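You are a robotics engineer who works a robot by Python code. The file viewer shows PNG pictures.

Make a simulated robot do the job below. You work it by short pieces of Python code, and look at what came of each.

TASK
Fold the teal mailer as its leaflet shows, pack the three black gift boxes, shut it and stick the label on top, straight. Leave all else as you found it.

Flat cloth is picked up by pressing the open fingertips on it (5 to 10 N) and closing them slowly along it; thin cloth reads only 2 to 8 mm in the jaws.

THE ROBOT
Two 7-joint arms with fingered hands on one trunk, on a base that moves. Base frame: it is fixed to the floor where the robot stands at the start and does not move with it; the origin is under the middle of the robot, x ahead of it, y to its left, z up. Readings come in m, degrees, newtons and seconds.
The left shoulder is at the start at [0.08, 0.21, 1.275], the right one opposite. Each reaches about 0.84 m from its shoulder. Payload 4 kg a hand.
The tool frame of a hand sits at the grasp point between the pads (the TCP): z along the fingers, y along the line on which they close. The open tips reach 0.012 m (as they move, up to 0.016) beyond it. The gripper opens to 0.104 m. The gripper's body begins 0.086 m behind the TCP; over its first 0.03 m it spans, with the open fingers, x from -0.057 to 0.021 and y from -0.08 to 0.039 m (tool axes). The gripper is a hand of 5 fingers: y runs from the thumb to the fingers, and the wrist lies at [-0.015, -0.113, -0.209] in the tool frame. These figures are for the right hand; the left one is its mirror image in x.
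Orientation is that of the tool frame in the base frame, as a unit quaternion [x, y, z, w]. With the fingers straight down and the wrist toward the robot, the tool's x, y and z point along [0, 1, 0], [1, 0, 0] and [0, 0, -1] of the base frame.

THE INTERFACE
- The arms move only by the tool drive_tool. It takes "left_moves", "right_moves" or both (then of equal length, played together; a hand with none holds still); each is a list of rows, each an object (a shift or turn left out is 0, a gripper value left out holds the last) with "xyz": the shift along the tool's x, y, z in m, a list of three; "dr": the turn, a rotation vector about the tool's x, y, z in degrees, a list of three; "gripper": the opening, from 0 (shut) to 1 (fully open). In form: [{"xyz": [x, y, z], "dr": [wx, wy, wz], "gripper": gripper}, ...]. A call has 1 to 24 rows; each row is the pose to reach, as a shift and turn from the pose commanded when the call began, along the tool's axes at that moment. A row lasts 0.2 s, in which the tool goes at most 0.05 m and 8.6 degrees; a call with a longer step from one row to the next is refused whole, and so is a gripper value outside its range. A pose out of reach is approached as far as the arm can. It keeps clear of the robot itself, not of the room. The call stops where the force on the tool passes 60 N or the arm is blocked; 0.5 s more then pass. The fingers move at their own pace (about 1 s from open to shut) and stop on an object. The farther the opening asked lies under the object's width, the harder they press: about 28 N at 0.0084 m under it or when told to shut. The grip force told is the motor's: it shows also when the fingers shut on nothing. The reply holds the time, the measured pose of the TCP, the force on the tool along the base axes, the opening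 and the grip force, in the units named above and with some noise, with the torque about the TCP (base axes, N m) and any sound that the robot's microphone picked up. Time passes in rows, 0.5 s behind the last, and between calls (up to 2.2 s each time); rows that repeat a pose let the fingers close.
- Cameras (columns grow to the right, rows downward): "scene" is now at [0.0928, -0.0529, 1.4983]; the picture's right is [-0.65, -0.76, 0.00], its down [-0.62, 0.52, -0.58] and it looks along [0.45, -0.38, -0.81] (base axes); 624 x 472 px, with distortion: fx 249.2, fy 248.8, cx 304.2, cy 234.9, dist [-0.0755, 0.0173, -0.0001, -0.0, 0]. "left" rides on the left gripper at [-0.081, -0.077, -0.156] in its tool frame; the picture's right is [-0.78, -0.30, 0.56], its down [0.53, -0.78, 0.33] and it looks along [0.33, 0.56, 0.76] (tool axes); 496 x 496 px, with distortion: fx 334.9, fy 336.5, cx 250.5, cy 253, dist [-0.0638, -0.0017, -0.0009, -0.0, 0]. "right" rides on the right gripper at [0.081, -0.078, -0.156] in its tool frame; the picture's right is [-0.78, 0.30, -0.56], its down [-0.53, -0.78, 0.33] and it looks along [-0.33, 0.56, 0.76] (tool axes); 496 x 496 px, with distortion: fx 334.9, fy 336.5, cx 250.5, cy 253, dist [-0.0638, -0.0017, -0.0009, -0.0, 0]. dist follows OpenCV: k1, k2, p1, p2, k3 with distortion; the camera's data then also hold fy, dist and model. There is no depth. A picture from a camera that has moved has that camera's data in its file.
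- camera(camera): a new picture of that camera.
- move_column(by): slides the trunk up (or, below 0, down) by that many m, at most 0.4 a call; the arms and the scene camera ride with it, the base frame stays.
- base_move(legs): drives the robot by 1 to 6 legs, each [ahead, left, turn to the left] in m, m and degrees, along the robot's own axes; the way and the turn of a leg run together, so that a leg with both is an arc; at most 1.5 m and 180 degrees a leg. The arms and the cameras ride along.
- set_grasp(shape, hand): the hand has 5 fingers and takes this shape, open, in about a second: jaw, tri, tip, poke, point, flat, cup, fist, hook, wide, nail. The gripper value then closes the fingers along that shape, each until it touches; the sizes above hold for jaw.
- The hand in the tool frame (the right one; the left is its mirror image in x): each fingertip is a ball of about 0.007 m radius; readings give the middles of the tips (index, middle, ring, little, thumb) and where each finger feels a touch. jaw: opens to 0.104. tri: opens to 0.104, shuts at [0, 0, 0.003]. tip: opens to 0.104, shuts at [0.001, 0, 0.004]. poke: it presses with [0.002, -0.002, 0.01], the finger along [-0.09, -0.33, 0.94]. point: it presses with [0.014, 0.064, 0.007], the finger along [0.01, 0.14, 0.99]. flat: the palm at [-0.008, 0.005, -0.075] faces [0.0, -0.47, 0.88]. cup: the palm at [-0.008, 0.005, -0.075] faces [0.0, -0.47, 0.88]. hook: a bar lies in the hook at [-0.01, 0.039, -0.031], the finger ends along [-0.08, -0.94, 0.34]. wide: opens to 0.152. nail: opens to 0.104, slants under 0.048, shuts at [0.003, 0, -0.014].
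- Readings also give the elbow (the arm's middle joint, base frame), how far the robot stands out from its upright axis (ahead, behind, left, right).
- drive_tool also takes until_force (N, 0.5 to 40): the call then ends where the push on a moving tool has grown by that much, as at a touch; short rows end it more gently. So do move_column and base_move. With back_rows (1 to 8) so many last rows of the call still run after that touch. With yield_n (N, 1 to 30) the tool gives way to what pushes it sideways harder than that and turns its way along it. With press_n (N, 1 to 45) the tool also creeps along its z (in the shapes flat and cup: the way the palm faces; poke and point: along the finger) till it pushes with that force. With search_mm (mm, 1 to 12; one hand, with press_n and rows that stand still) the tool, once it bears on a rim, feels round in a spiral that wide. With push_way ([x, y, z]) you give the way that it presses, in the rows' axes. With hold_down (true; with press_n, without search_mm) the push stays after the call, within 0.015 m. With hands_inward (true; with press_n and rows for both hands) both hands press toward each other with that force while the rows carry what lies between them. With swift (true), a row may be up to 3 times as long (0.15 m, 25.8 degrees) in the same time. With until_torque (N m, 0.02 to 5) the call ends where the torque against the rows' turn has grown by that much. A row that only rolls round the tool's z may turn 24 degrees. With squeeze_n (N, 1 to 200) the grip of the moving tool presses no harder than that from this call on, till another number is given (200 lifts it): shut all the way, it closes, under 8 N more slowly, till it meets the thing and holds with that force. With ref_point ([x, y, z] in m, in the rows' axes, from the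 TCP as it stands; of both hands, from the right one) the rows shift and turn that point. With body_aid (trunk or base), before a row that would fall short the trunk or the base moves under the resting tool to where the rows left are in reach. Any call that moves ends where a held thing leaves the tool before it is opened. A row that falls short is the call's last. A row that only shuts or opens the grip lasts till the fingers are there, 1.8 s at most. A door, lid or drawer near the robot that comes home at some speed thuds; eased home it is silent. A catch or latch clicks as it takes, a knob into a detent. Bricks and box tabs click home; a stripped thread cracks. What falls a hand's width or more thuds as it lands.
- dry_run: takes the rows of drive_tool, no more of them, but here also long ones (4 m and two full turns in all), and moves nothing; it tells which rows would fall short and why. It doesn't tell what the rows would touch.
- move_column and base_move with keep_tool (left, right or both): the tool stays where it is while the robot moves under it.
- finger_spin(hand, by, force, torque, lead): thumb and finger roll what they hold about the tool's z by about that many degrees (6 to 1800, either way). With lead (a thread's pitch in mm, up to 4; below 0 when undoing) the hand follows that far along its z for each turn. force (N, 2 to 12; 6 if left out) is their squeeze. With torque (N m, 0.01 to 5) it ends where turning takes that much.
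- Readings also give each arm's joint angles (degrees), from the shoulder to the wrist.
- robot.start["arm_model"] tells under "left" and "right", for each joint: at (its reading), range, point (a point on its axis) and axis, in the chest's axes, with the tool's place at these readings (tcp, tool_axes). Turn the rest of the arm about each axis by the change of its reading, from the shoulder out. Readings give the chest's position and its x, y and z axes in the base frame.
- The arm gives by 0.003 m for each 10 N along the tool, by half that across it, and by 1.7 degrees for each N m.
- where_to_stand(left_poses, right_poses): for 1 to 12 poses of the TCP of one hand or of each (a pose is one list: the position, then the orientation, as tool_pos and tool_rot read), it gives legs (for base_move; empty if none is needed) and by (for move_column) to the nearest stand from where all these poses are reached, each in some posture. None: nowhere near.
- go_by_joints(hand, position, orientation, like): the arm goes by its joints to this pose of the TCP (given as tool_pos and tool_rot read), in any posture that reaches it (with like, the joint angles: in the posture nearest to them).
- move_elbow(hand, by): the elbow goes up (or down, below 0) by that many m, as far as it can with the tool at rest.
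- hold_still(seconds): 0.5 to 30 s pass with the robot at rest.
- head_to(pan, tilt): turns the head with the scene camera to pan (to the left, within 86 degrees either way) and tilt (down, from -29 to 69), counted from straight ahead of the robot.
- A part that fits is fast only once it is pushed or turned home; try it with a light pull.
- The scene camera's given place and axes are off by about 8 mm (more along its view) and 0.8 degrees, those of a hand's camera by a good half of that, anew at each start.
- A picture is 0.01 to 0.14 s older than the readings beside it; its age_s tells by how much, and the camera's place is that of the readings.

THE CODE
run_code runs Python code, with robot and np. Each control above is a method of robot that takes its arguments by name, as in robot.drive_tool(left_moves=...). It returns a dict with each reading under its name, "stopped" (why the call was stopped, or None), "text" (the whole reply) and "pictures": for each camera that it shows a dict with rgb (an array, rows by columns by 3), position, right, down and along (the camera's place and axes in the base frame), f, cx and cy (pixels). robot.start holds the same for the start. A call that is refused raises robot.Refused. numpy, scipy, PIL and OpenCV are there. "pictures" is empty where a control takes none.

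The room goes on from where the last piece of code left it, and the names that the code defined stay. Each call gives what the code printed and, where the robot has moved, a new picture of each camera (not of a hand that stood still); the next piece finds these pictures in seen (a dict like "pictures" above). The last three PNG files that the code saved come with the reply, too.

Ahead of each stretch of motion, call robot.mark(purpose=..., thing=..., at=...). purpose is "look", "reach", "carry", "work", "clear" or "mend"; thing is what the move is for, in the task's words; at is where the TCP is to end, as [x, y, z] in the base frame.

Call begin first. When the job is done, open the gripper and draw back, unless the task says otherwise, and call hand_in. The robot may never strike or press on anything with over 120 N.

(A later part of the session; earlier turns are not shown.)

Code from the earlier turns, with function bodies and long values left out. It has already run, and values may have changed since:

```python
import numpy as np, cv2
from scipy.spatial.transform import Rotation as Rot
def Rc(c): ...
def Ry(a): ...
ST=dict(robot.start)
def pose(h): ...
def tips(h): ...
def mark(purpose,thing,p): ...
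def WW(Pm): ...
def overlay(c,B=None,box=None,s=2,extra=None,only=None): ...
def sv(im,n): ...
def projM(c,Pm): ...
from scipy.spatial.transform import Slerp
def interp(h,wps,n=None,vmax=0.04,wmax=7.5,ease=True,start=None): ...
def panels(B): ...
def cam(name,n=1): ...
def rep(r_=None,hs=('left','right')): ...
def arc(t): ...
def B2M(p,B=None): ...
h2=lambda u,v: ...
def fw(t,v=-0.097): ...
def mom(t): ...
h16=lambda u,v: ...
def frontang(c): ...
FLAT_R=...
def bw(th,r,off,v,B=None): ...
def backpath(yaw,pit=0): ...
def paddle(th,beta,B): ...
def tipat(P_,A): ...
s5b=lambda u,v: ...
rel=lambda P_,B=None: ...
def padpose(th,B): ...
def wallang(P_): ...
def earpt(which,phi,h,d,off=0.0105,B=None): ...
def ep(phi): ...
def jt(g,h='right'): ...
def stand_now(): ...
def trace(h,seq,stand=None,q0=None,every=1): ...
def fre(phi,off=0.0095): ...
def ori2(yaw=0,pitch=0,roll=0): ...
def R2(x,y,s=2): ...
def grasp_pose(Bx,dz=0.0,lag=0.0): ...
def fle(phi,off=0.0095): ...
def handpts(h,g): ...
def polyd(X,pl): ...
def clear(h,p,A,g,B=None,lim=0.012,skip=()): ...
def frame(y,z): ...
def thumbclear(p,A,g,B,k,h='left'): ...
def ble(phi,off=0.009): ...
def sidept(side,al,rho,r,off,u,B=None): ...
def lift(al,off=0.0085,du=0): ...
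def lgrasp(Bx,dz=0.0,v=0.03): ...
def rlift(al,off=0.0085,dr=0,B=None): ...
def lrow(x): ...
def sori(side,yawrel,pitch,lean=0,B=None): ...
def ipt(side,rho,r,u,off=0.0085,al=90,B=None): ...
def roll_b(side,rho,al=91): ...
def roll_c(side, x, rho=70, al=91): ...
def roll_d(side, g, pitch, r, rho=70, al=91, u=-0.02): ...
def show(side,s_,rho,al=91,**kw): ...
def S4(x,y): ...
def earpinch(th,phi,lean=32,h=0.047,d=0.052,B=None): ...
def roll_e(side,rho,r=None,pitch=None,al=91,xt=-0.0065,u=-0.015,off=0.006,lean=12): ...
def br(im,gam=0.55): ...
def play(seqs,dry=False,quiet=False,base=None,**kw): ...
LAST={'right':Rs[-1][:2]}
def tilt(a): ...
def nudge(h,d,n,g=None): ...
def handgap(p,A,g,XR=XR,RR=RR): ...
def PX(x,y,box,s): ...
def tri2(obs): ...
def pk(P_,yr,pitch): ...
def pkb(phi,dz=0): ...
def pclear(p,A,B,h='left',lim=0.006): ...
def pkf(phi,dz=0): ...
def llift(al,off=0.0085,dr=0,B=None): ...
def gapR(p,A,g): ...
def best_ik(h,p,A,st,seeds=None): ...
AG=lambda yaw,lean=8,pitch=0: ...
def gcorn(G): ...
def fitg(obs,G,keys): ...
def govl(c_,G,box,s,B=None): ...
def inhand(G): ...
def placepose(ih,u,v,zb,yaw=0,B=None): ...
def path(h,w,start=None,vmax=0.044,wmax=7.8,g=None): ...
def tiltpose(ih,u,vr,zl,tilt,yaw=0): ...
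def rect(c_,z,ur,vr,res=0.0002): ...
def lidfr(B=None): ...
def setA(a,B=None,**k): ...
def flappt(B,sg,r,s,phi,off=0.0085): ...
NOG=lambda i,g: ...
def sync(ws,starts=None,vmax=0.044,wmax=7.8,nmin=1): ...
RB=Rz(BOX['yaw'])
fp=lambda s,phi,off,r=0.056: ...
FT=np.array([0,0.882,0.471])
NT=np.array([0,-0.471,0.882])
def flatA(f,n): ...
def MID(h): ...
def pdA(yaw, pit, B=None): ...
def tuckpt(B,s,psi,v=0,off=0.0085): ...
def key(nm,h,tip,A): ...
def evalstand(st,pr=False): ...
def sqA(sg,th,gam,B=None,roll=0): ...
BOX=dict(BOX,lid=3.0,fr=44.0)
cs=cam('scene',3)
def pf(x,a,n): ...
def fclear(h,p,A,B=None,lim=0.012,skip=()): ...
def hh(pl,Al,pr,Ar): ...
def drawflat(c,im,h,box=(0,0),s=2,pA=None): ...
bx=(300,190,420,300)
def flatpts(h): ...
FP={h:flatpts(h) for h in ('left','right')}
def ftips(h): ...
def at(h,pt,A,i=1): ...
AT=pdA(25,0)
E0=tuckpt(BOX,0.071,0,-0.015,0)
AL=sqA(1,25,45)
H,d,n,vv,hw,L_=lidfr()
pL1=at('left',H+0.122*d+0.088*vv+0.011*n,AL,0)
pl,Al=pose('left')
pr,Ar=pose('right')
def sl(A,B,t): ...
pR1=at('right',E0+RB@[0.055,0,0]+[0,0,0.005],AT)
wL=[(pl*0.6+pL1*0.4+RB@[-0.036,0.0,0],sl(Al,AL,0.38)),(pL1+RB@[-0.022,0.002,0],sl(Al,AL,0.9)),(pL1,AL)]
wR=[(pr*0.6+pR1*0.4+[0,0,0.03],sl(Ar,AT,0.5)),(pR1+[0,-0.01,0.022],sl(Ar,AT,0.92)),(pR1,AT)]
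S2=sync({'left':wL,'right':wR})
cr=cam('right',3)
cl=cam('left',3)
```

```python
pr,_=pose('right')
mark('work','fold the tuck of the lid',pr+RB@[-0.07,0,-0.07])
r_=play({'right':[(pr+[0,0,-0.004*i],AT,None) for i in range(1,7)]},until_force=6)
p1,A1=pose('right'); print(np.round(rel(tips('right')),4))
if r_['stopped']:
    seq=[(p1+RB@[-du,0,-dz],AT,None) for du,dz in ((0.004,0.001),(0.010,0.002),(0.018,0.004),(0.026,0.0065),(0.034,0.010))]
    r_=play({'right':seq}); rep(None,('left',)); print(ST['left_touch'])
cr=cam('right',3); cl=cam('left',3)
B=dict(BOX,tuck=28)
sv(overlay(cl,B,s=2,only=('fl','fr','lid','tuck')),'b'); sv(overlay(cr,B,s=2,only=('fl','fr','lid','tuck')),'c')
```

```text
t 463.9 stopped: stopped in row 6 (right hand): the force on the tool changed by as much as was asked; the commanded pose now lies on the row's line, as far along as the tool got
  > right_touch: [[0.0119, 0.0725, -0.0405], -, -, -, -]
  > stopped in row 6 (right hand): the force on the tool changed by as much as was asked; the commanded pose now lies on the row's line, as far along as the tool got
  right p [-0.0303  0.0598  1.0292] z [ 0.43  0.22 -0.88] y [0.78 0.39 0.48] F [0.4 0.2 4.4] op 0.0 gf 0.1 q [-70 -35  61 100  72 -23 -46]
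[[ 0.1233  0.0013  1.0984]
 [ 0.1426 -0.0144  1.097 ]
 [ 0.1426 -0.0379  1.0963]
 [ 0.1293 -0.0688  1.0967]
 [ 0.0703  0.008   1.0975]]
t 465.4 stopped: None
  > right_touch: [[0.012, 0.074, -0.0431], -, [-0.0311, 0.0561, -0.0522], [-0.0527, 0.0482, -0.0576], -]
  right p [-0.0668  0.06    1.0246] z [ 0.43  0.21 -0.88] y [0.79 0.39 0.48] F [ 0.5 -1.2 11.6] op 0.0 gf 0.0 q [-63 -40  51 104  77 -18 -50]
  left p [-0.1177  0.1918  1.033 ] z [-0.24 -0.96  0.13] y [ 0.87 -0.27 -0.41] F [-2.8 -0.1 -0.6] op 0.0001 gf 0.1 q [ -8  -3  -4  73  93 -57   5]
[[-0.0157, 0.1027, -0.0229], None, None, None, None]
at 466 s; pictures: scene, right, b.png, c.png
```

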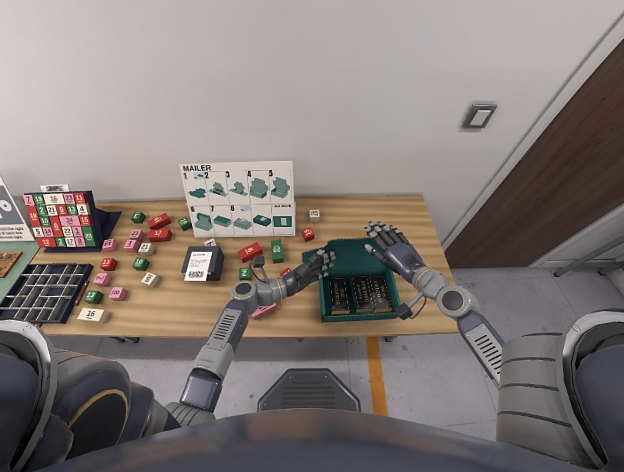

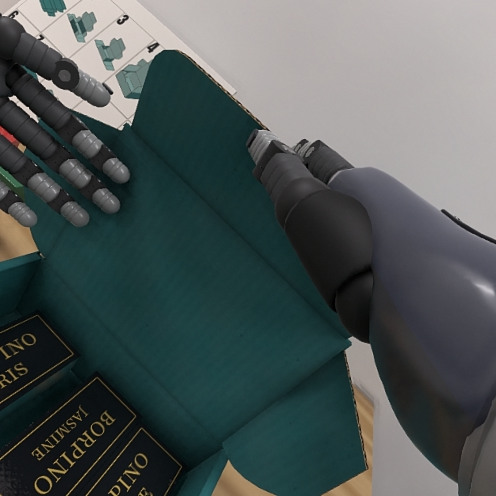

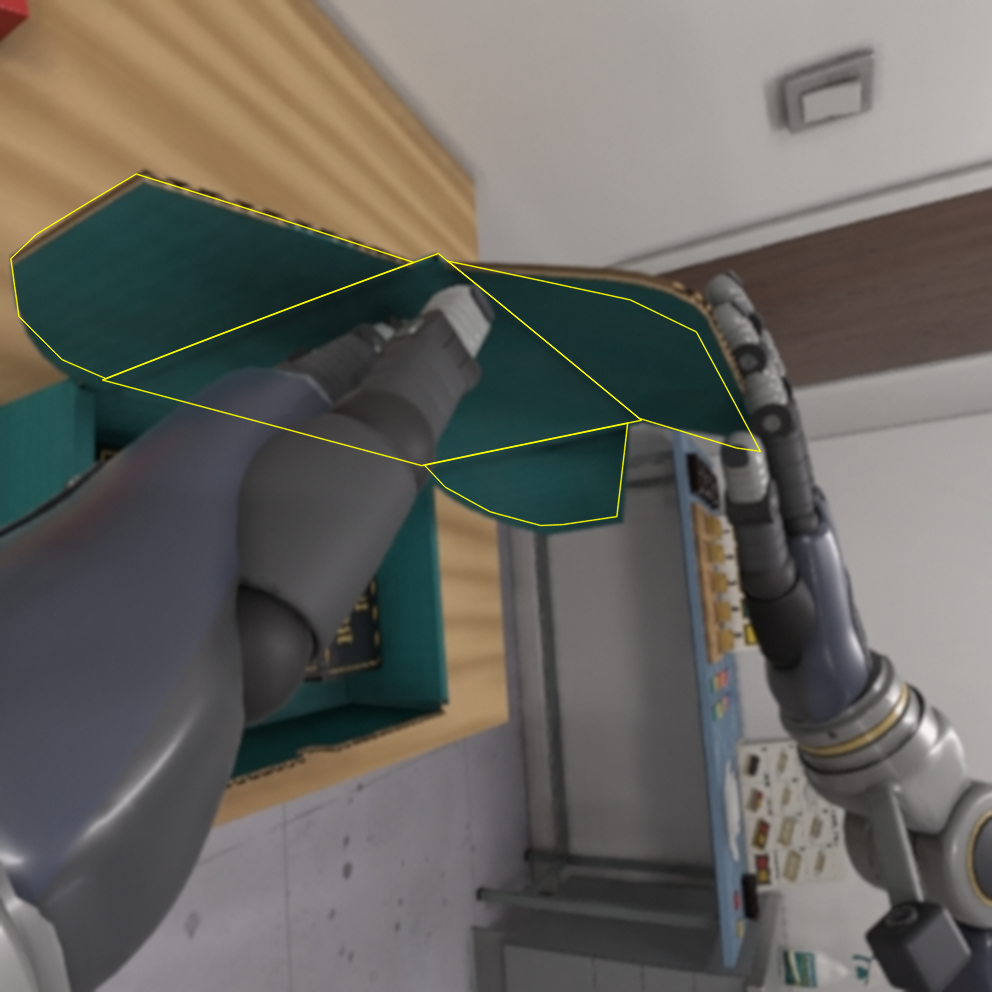

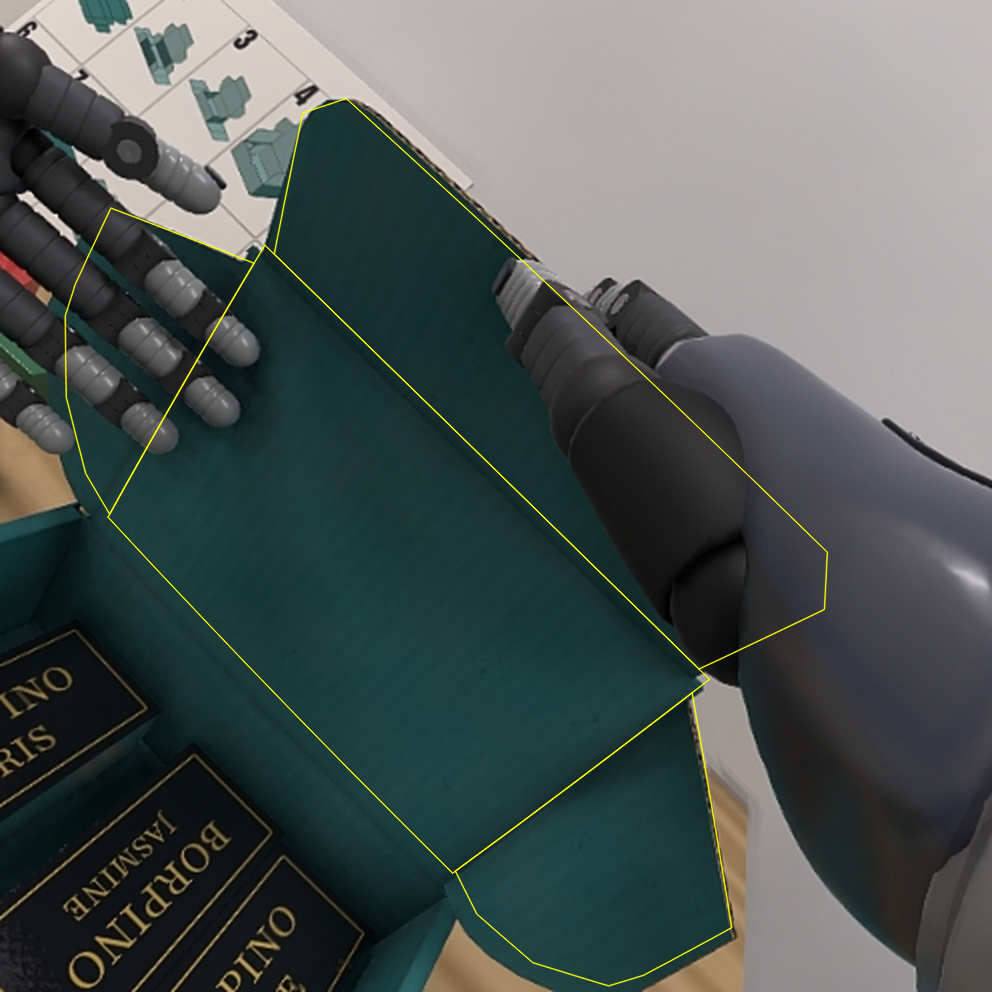

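```python
pr,Ar=LAST['right']; prm,_=pose('right'); print('cmd-meas',np.round(pr-prm,4))
CT=np.array([-0.02,0.060,-0.048]); c0=prm+pose('right')[1]@CT; print('contact',np.round(rel(c0),4))
def Eat(a,psi): return tuckpt(setA(a),0.071,psi,0,0)
Eref=Eat(90.5,24); print(np.round(rel(Eref),4))
seqR=[]
for a,psi,pu,ex in ((91,33,0,0.004),(91.5,43,1,0.003),(92,53,2.5,0.002),(92,62,4,0.002),(92,70,5.5,0.002),(92,77,7,0.002),(92,83,8,0.002),(92,88,8,0.002)):
    A=RB@Ry(-pu)@RB.T@AT; c=c0+Eat(a,psi)-Eref-[0,0,ex]
    seqR.append((c-A@CT,A,None))
print(np.round(rel(seqR[-1][0]+ftips('right')@seqR[-1][1].T),4), fclear('right',*seqR[-1][:2],B=setA(92,tuck=88),lim=0.02))
B92=setA(92)
def Ltouch(phi,gam,th=25,r=0.086,s=0.05,gap=0.0,B=B92,h='left',sg=1):
    A=sqA(sg,th,gam,B); P,R_,N=FP[h]; key='fl' if sg>0 else 'fr'; pl_=panels(dict(B,**{key:phi}))[key]
    for off in np.arange(0.04,0.005,-0.0005):
        p=at(h,flappt(B,sg,r,s,phi,off),A)
        if (polyd(p+P@A.T,pl_)-R_).min()<gap: break
    return p,A,off
for phi,gam in ((0,45),(15,45),(30,43),(45,40),(60,36),(75,32),(95,28)):
    p,A,off=Ltouch(phi,gam); print(phi,gam,round(off,4),fclear('left',p,A,dict(B92,fl=phi,tuck=92),0.02),hh(p,A,*seqR[-1][:2]))
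pl,Al=pose('left')
pRd,ARd,_=Ltouch(0,45,gap=0.005)
tipRd=pRd+ARd@MID('left'); print(np.round(rel(tipRd),3))
wL=[(pl+RB@[-0.012,0.015,-0.002],AL),(at('left',B2M([0.062,0.19,0.970]),AL),AL),(at('left',B2M([0.088,0.197,0.967]),AL),AL),(pRd,ARd)]
sL=path('left',wL,vmax=0.022)
for p,A,_ in sL: print(np.round(rel(p+A@MID('left')),3),fclear('left',p,A,dict(B92,tuck=45),0.02))
```

```text
cmd-meas [ 0.0025 -0.0012 -0.0054]
contact [ 0.0608 -0.0447  1.0955]
[0.0548 0.     1.0963]
[[ 0.0487  0.0008  1.0288]
 [ 0.067  -0.0144  1.0305]
 [ 0.0676 -0.0379  1.0307]
 [ 0.0537 -0.0657  1.0296]
 [-0.0069  0.0108  1.0255]] {'lid': ('ring_t', 11), 'tuck': ('lit_t', -9)}
0 45 0.0285 {'fl': ('ring_t', 0)} (171, 'mid_t', 'idx_t')
15 45 0.022 {'fl': ('ring_t', 0)} (168, 'mid_t', 'idx_t')
30 43 0.0175 {'fl': ('ring_t', 0)} (163, 'mid_t', 'idx_t')
45 40 0.0145 {'fl': ('ring_t', 0)} (155, 'mid_t', 'idx_t')
60 36 0.011 {'fl': ('ring_t', 0)} (142, 'mid_t', 'th')
75 32 0.0085 {'fl': ('mid_t', 0)} (127, 'idx_t', 'th')
95 28 0.0085 {'fl': ('mid_t', 0)} (109, 'idx_t', 'th')
[0.125 0.162 0.965]
[0.058 0.087 0.979] {'lid': ('idx_t', 16)}
[0.055 0.104 0.977] {'lid': ('idx_t', 19), 'fl': ('idx_t', 19)}
[0.056 0.126 0.975] {'fl': ('idx_t', 18)}
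[0.057 0.149 0.974] {'fl': ('idx_t', 17)}
[0.059 0.17  0.972] {'fl': ('idx_t', 15)}
[0.061 0.186 0.971] {'fl': ('mid_t', 16)}
[0.07  0.194 0.969] {'fl': ('mid_t', 12)}
[0.091 0.197 0.967] {'fl': ('mid_t', 9)}
[0.106 0.19  0.966] {'fl': ('ring_t', 10)}
[0.119 0.173 0.965] {'fl': ('ring_t', 10)}
[0.125 0.162 0.965] {'fl': ('lit_t', 1)}
at 466 s; pictures: none, as the robot has not moved
```

```python
pRd,ARd,_=Ltouch(0,45,s=0.055,gap=0.005)
wL=[(pl+RB@[-0.012,0.015,-0.002],AL),(at('left',B2M([0.062,0.188,0.970]),AL),AL),(at('left',B2M([0.088,0.196,0.967]),AL),AL),(pRd,ARd)]
wR=[(p,A) for p,A,_ in seqR[:7]]
n=12
S3={'left':[(p,A,None) for p,A,_ in interp('left',wL,n)],'right':[(p,A,None) for p,A,_ in interp('right',wR,n,start=LAST['right'])]}
print([fclear('left',p,A,dict(B92,tuck=45),0.008) for p,A,_ in S3['left']])
mark('work','fold the tuck of the lid',wR[-1][0])
r_=play(S3,base={'right':LAST['right']})
print(np.round(rel(tips('right')),4)); print(np.round(rel(tips('left')),4))
cr=cam('right',3); cl=cam('left',3)
B=setA(92,tuck=88)
sv(overlay(cl,B,s=2,only=('fl','fr','lid','tuck')),'b'); sv(overlay(cr,B,s=2,only=('fl','fr','lid','tuck')),'c')
```

```text
[{}, {}, {}, {}, {}, {}, {}, {}, {'fl': ('mid_t', 7)}, {}, {'fl': ('ring_t', 5)}, {'fl': ('ring_t', 5)}]
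t 468.4 stopped: None
  > right_touch: [[0.0124, 0.093, -0.0206], -, -, [-0.0534, 0.0712, -0.0306], -]
  left p [-0.0687  0.2827  1.018 ] z [-0.23 -0.96  0.12] y [ 0.88 -0.26 -0.4 ] F [-0.1  0.6 -0.7] op 0.0958 gf 0.1 q [ -1   6   9  62  86 -76   3]
  right p [-0.0984  0.0589  0.9645] z [ 0.54  0.21 -0.81] y [0.72 0.4  0.58] F [-0.7 -1.6  3.7] op 0.0961 gf 0.0 q [ -32  -31   34   92  114  -29 -110]
[[ 0.0464  0.0018  1.0401]
 [ 0.065  -0.0128  1.042 ]
 [ 0.0651 -0.0363  1.0415]
 [ 0.0515 -0.0678  1.0385]
 [-0.0067  0.0096  1.0329]]
[[0.1252 0.1799 0.9872]
 [0.1227 0.1722 0.9629]
 [0.1077 0.1792 0.9459]
 [0.0823 0.197  0.9327]
 [0.1093 0.2121 1.0256]]
at 468 s; pictures: scene, right, left, b.png, c.png
```

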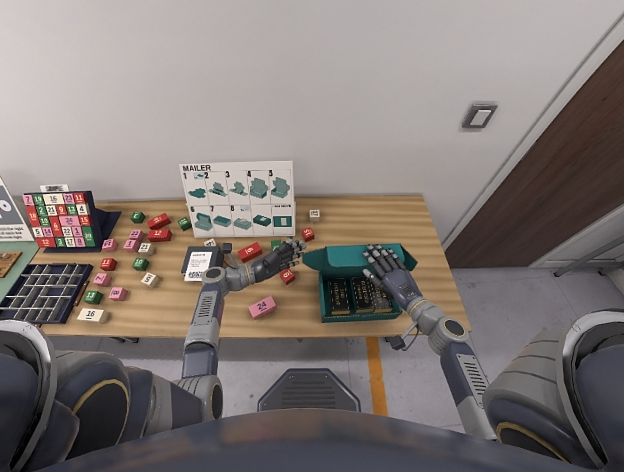

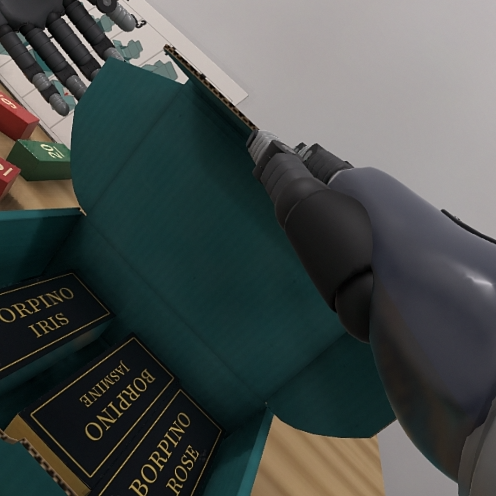

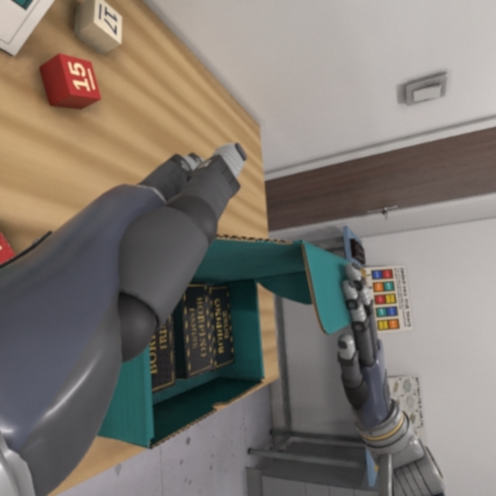

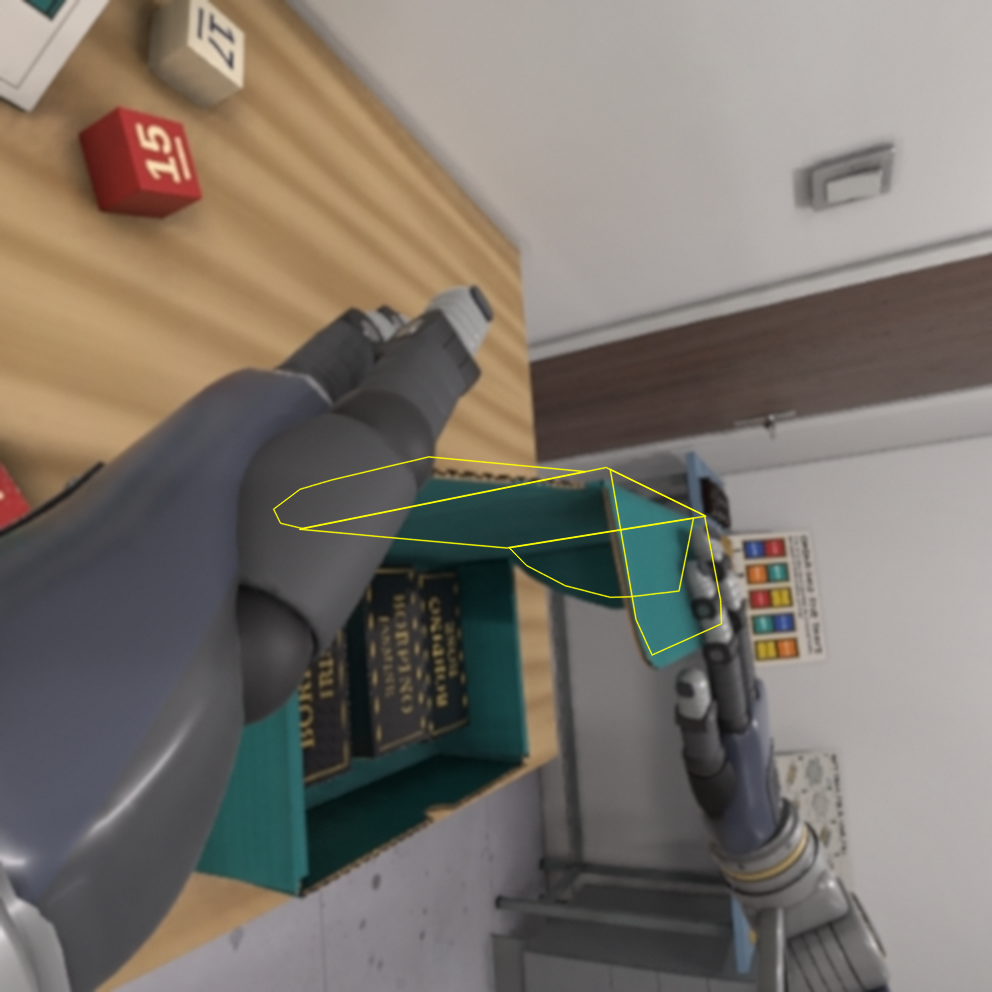

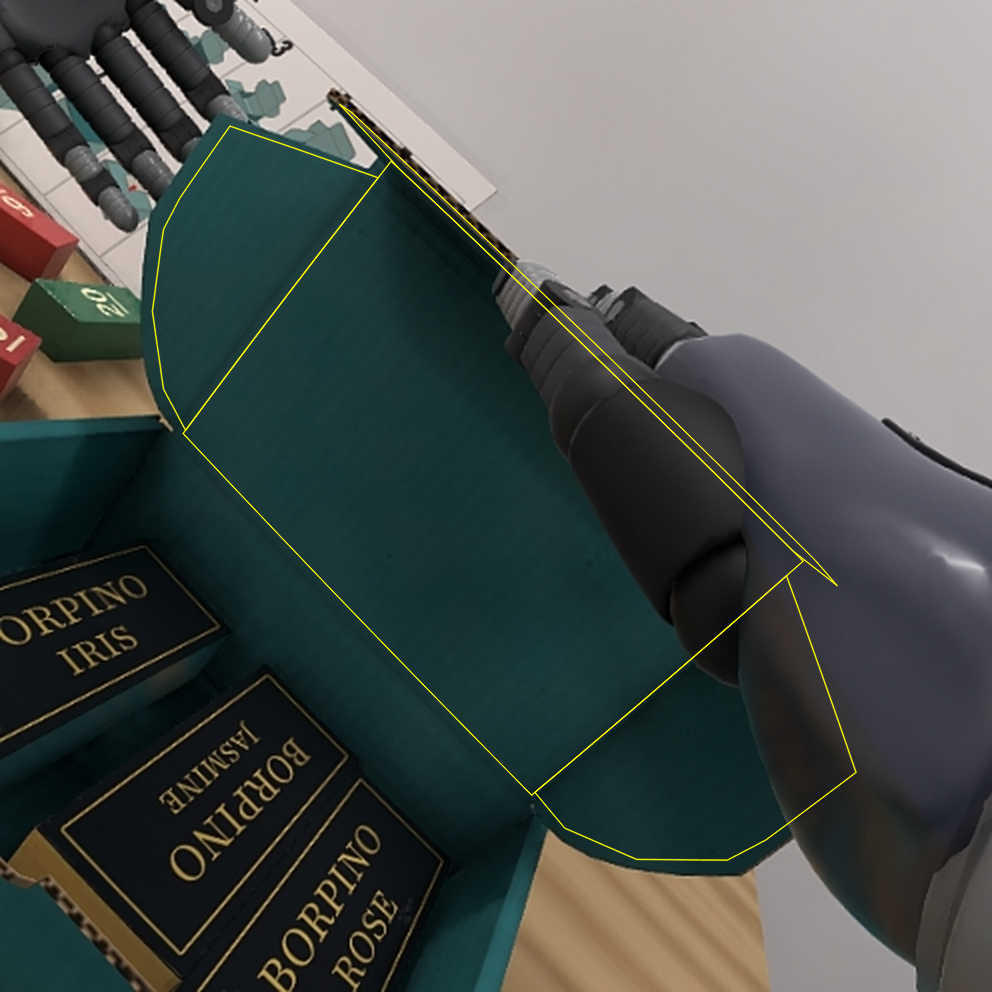

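```python
sv(overlay(cl,setA(89,tuck=88),box=(200,200,400,360),s=5,only=('fl','fr','lid','tuck'),extra=tips('right')),'b')
sv(overlay(cr,setA(89,tuck=88),box=(50,20,280,250),s=4,only=('fl','fr','lid','tuck')),'c')
cs=cam('scene',4); sv(overlay(cs,setA(89,tuck=88),box=(280,220,440,340),s=6,only=('fr','fl','lid','tuck','orr','ol','front'),extra=tips('right')),'a')
```

```text
at 468 s; pictures: b.png, c.png, a.png
```

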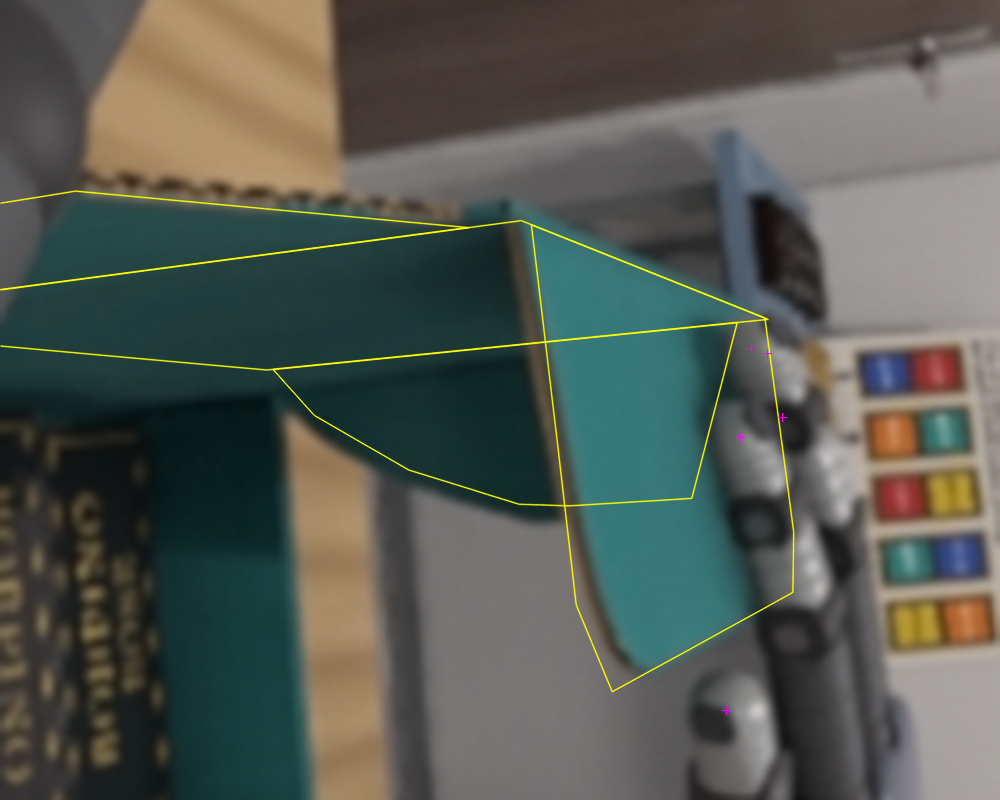

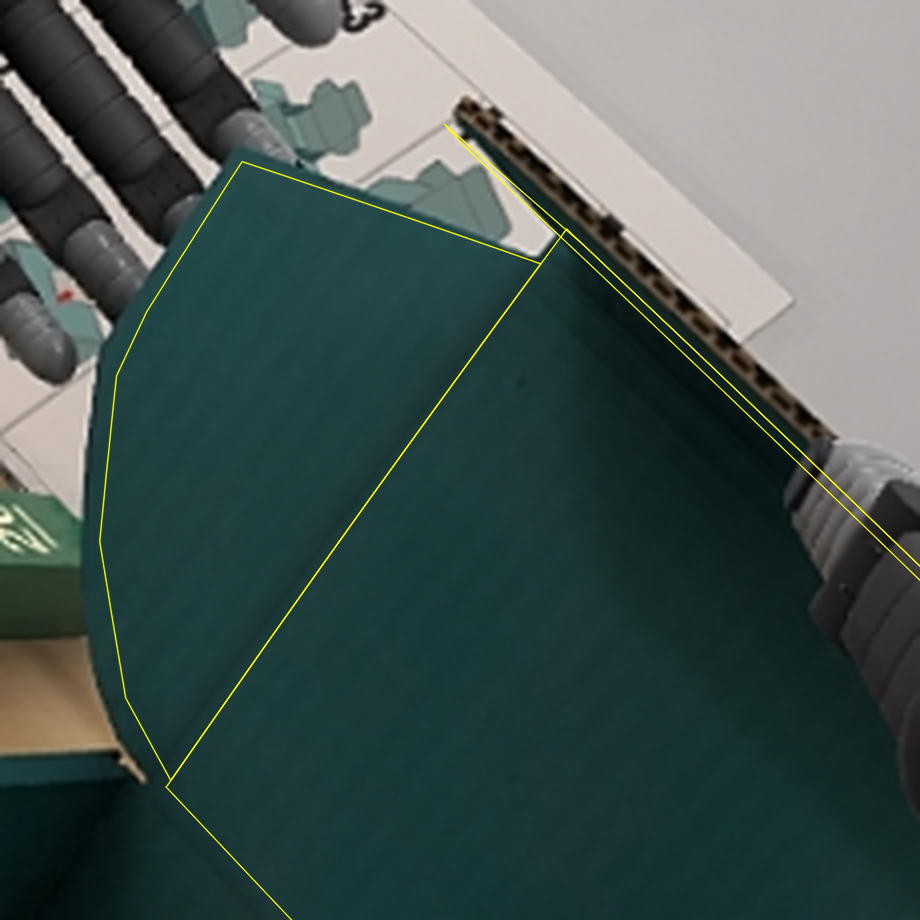

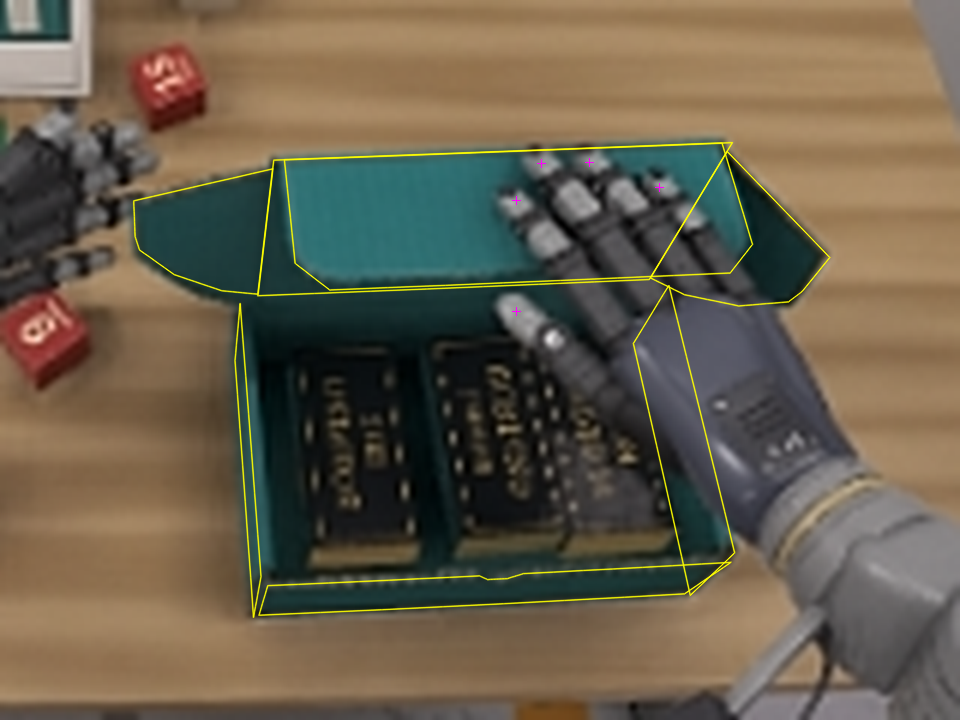

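```python
pr,Ar=LAST['right']; tm=(ftips('right')[1]+ftips('right')[2])/2; t0=pr+Ar@tm
seq=[]
for ang,dz in ((5,0.001),(11,0.003),(17,0.005),(21,0.0065),(21,0.0065),(21,0.0065)):
    A=RB@Ry(ang)@RB.T@Ar; seq.append((t0+RB@[0.002*ang/21,0,-dz]-A@tm,A,None))
mark('work','press the tuck\'s crease and hold the mailer',seq[-1][0])
r_=play({'right':seq},base={'right':LAST['right']}); print([l for l in r_['text'].split('\n') if 'mean' in l])
print(np.round(rel(tips('right')),4))
cl=cam('left',3); sv(overlay(cl,setA(90,tuck=88),box=(200,200,400,360),s=5,only=('fl','fr','lid','tuck'),extra=tips('right')),'b')
```

```text
t 470.4 stopped: None
  > right_touch: [[0.0123, 0.0937, -0.0216], [-0.0099, 0.1037, -0.0148], [-0.0327, 0.0954, -0.0199], [-0.0549, 0.0745, -0.0323], -]
  right p [-0.1175  0.0593  0.9904] z [ 0.22  0.21 -0.95] y [0.87 0.4  0.29] F [-0.3  0.4  6.4] op 0.0 gf 0.1 q [-61 -44  47 106  64 -25 -32]
['left_mean force: [0.34, -0.14, 0.04]', 'right_mean force: [-0.6, -0.09, 5.93]']
[[ 0.0501  0.004   1.0444]
 [ 0.0684 -0.0113  1.0392]
 [ 0.0696 -0.0366  1.0402]
 [ 0.0574 -0.0669  1.0432]
 [-0.002   0.01    1.0552]]
at 470 s; pictures: scene, right, b.png
```

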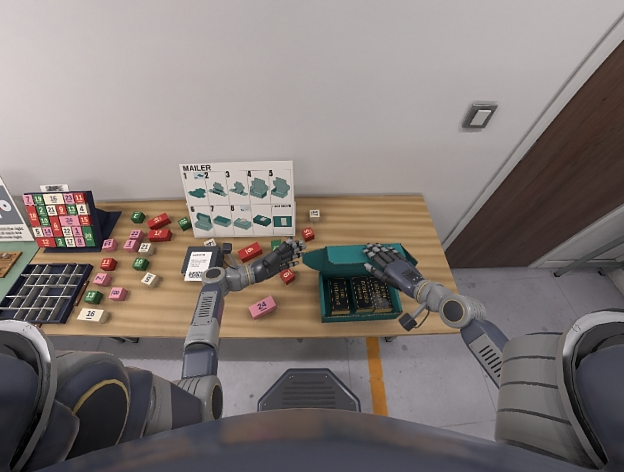

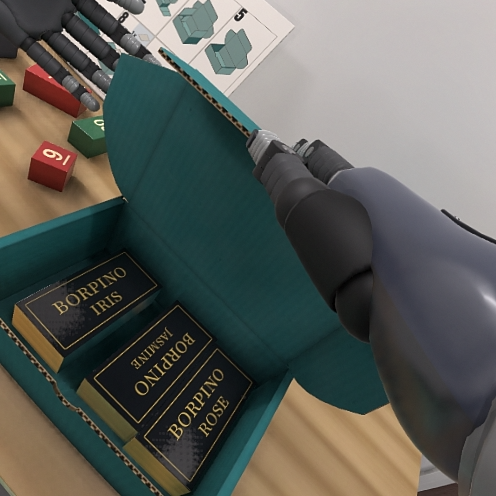

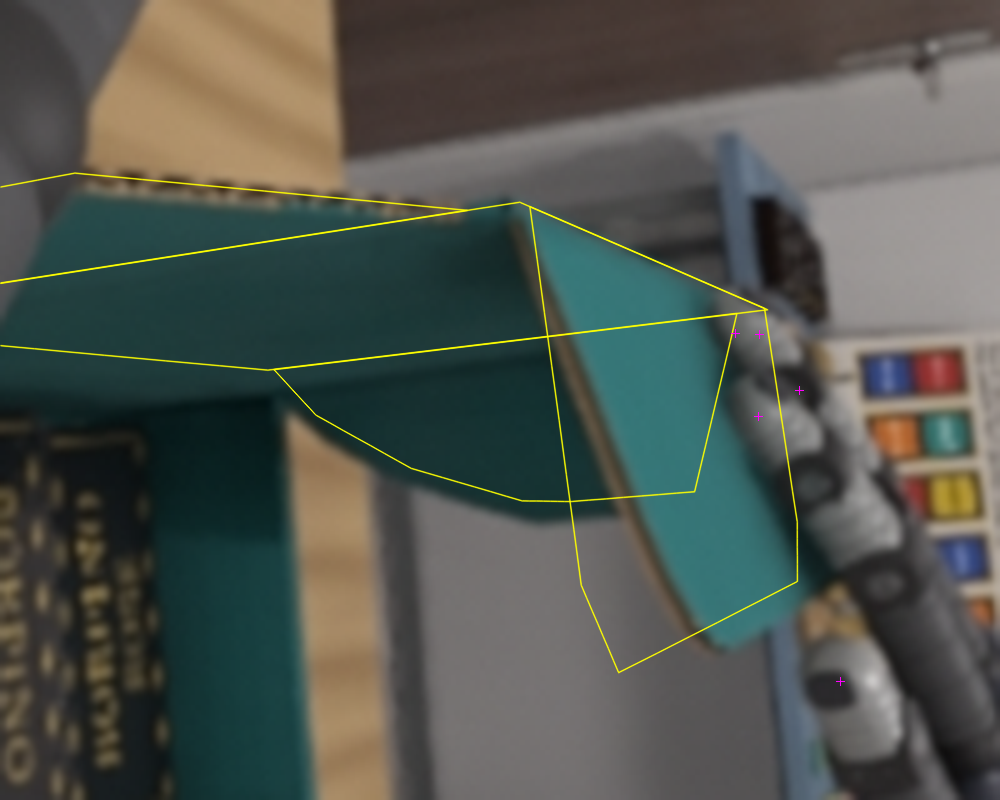

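```python
pr,Ar=LAST['right']
r_=play({'right':[(pr+RB@[0.0005,0,-0.003],Ar,None),(pr+RB@[0.001,0,-0.0055],Ar,None),(pr+RB@[0.001,0,-0.0055],Ar,None)]},base={'right':LAST['right']})
print(np.round(rel(tips('right')),4))
B90=setA(90)
seqL=[]
for phi,gam,s in ((0,45,0.053),(9,45,0.051),(19,45,0.049),(30,44,0.048),(42,42,0.048),(54,39,0.048),(66,36,0.048),(77,33,0.048),(87,30,0.048),(95,28,0.048)):
    p,A,off=Ltouch(phi,gam,s=s,B=B90); seqL.append((p,A,None))
print([np.round(np.linalg.norm(a[0]-b[0]),3) for a,b in zip([pose('left')]+seqL,seqL)])
if ST['right_force'][2]>8.5:
    mark('work','fold the left side flap of the lid',seqL[-1][0])
    r_=play({'left':seqL},until_force=12); rep(None,('right',))
    print(np.round(rel(tips('left')),4))
cr=cam('right',3); cl=cam('left',3)
B=setA(90,tuck=84,fl=93)
sv(overlay(cl,B,s=2,only=('fl','fr','lid','tuck','il','front','ir')),'b'); sv(overlay(cr,B,s=2,only=('fl','fr','lid','tuck','il','front','ir')),'c')
```

```text
t 471.5 stopped: None
  > right_touch: [[0.0117, 0.0932, -0.0185], [-0.0105, 0.1039, -0.0151], [-0.0335, 0.0954, -0.0199], -, -]
  right p [-0.1157  0.0595  0.9871] z [ 0.24  0.21 -0.95] y [0.87 0.4  0.31] F [-0.1 -0.3  9.4] op 0.0957 gf 0.0 q [-61 -44  47 105  65 -24 -34]
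[[ 0.0491  0.0036  1.0408]
 [ 0.0695 -0.0131  1.0376]
 [ 0.0703 -0.0362  1.0372]
 [ 0.0577 -0.0664  1.0397]
 [-0.0012  0.0101  1.0524]]
[np.float64(0.01), np.float64(0.012), np.float64(0.012), np.float64(0.013), np.float64(0.015), np.float64(0.017), np.float64(0.018), np.float64(0.016), np.float64(0.014), np.float64(0.01)]
t 477.4 stopped: None
  > left_touch: [-, [0.011, 0.1056, -0.015], [0.033, 0.0959, -0.0162], -, -]
  left p [-0.1518  0.1998  1.0196] z [ 0.04 -1.   -0.  ] y [ 0.91  0.03 -0.42] F [ 0.   2.1 -0.1] op 0.0958 gf 0.0 q [ -5 -20 -12  88  91 -34   3]
  right p [-0.1163  0.0605  0.9874] z [ 0.24  0.21 -0.95] y [0.87 0.4  0.3 ] F [ 0.8  0.3 10.1] op 0.0 gf 0.0 q [-61 -44  47 105  65 -24 -34]
[[ 0.0369  0.1289  0.9905]
 [ 0.0368  0.1244  0.965 ]
 [ 0.0197  0.1277  0.9495]
 [-0.0098  0.1406  0.9377]
 [ 0.0135  0.1506  1.0323]]
at 478 s; pictures: scene, right, left, b.png, c.png
```

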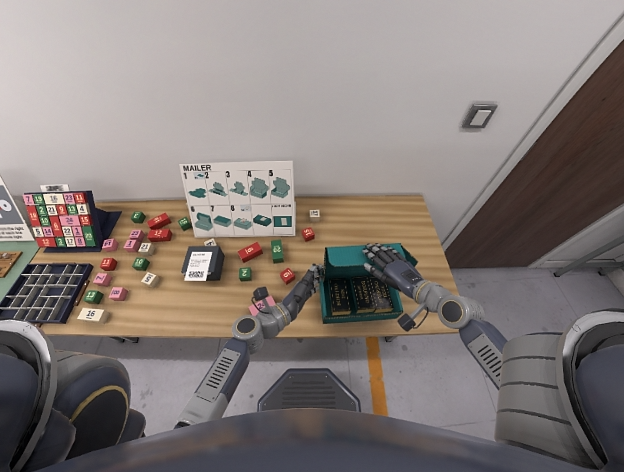

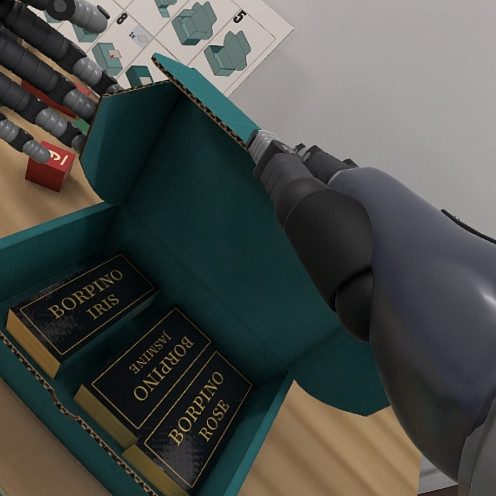

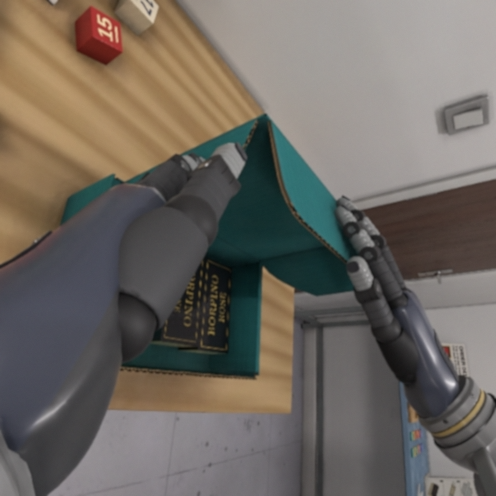

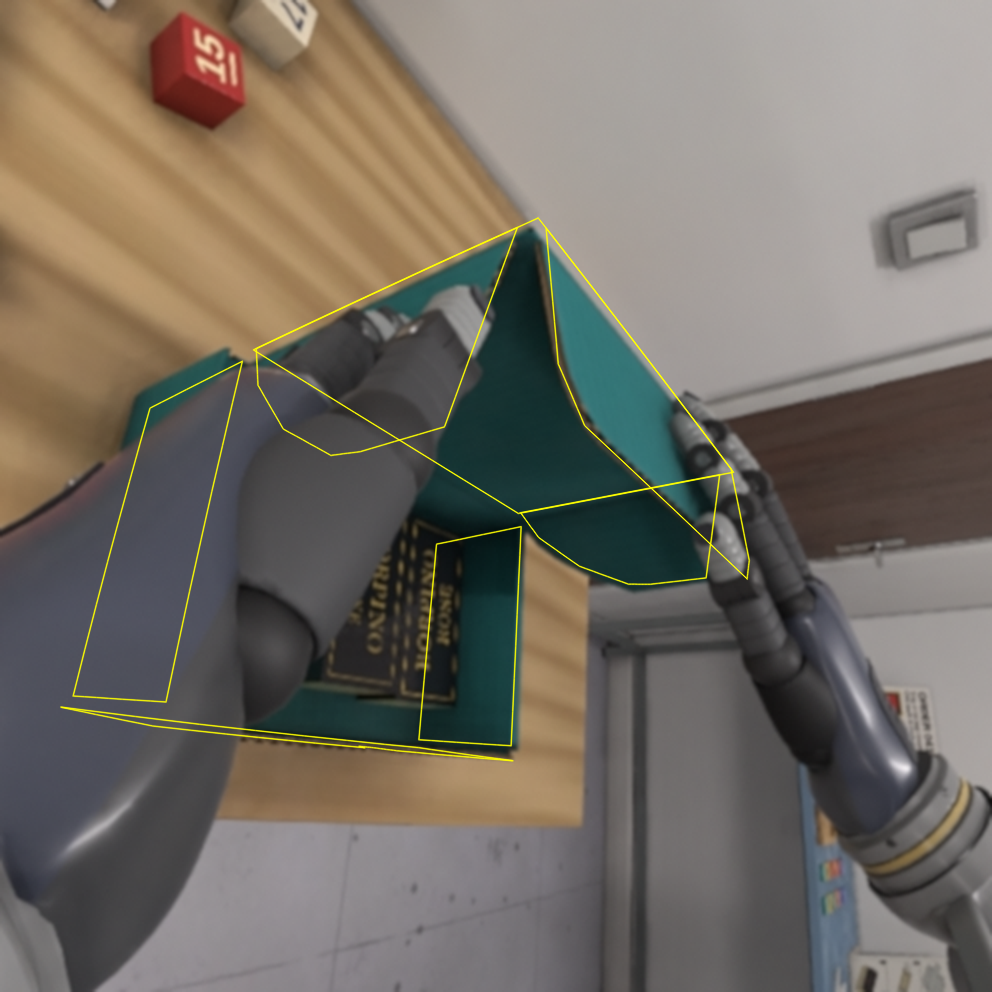

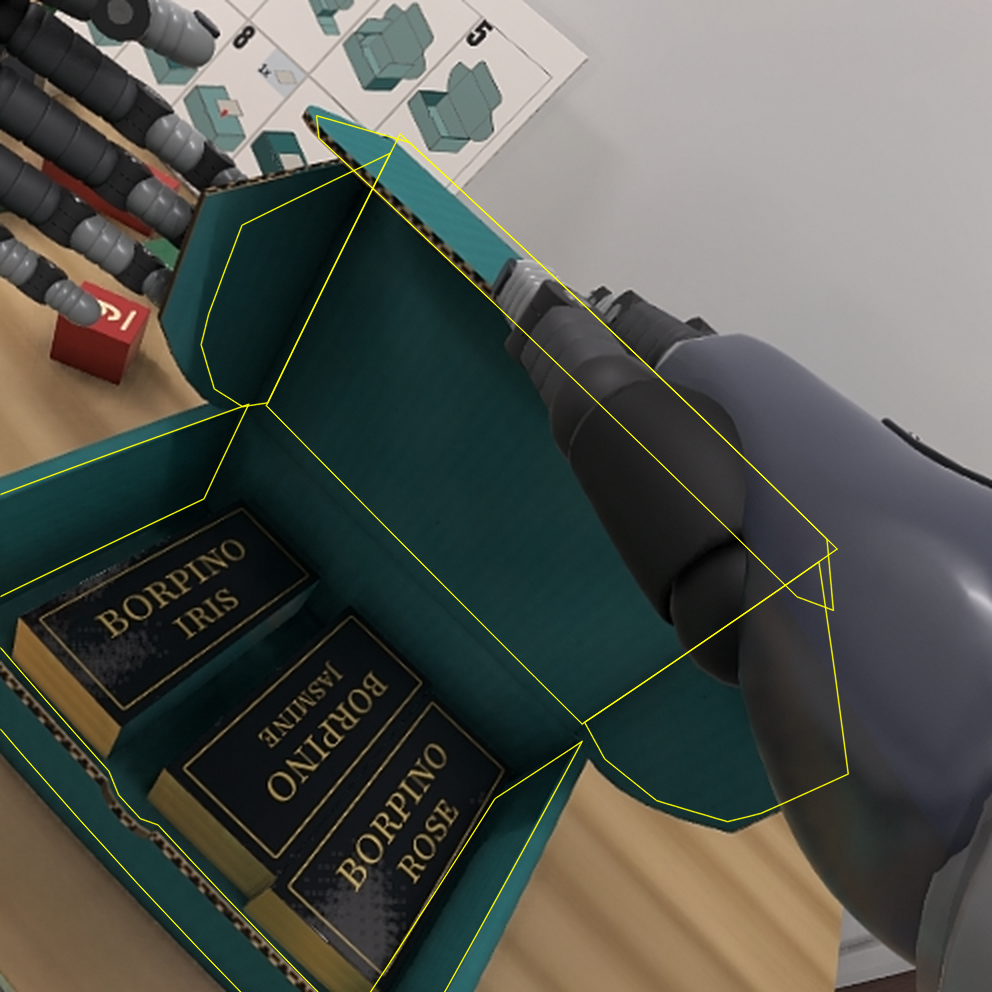

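```python
print({k:np.round(rel(v),3).tolist() for k,v in panels(BOX).items() if k in('ol','il','ir','orr','front')})
sv(overlay(cr,None,box=(0,40,250,290),s=4),'c'); sv(overlay(cr,None,box=(0,300,380,496),s=3),'a'); sv(overlay(cl,None,box=(50,90,380,400),s=3),'b')
```

```text
{'front': [[-0.076, -0.12, 0.802], [-0.076, 0.12, 0.802], [-0.082, 0.12, 0.881], [-0.082, 0.011, 0.881], [-0.081, 0.005, 0.87], [-0.081, -0.005, 0.87], [-0.082, -0.011, 0.881], [-0.082, -0.12, 0.881]], 'ol': [[-0.077, 0.123, 0.802], [0.077, 0.123, 0.802], [0.077, 0.123, 0.881], [-0.077, 0.123, 0.881]], 'il': [[-0.073, 0.117, 0.881], [0.073, 0.117, 0.881], [0.071, 0.117, 0.805], [-0.071, 0.117, 0.805]], 'orr': [[-0.077, -0.123, 0.802], [0.077, -0.123, 0.802], [0.077, -0.123, 0.881], [-0.077, -0.123, 0.881]], 'ir': [[-0.073, -0.117, 0.881], [0.073, -0.117, 0.881], [0.071, -0.117, 0.805], [-0.071, -0.117, 0.805]]}
at 478 s; pictures: c.png, a.png, b.png
```

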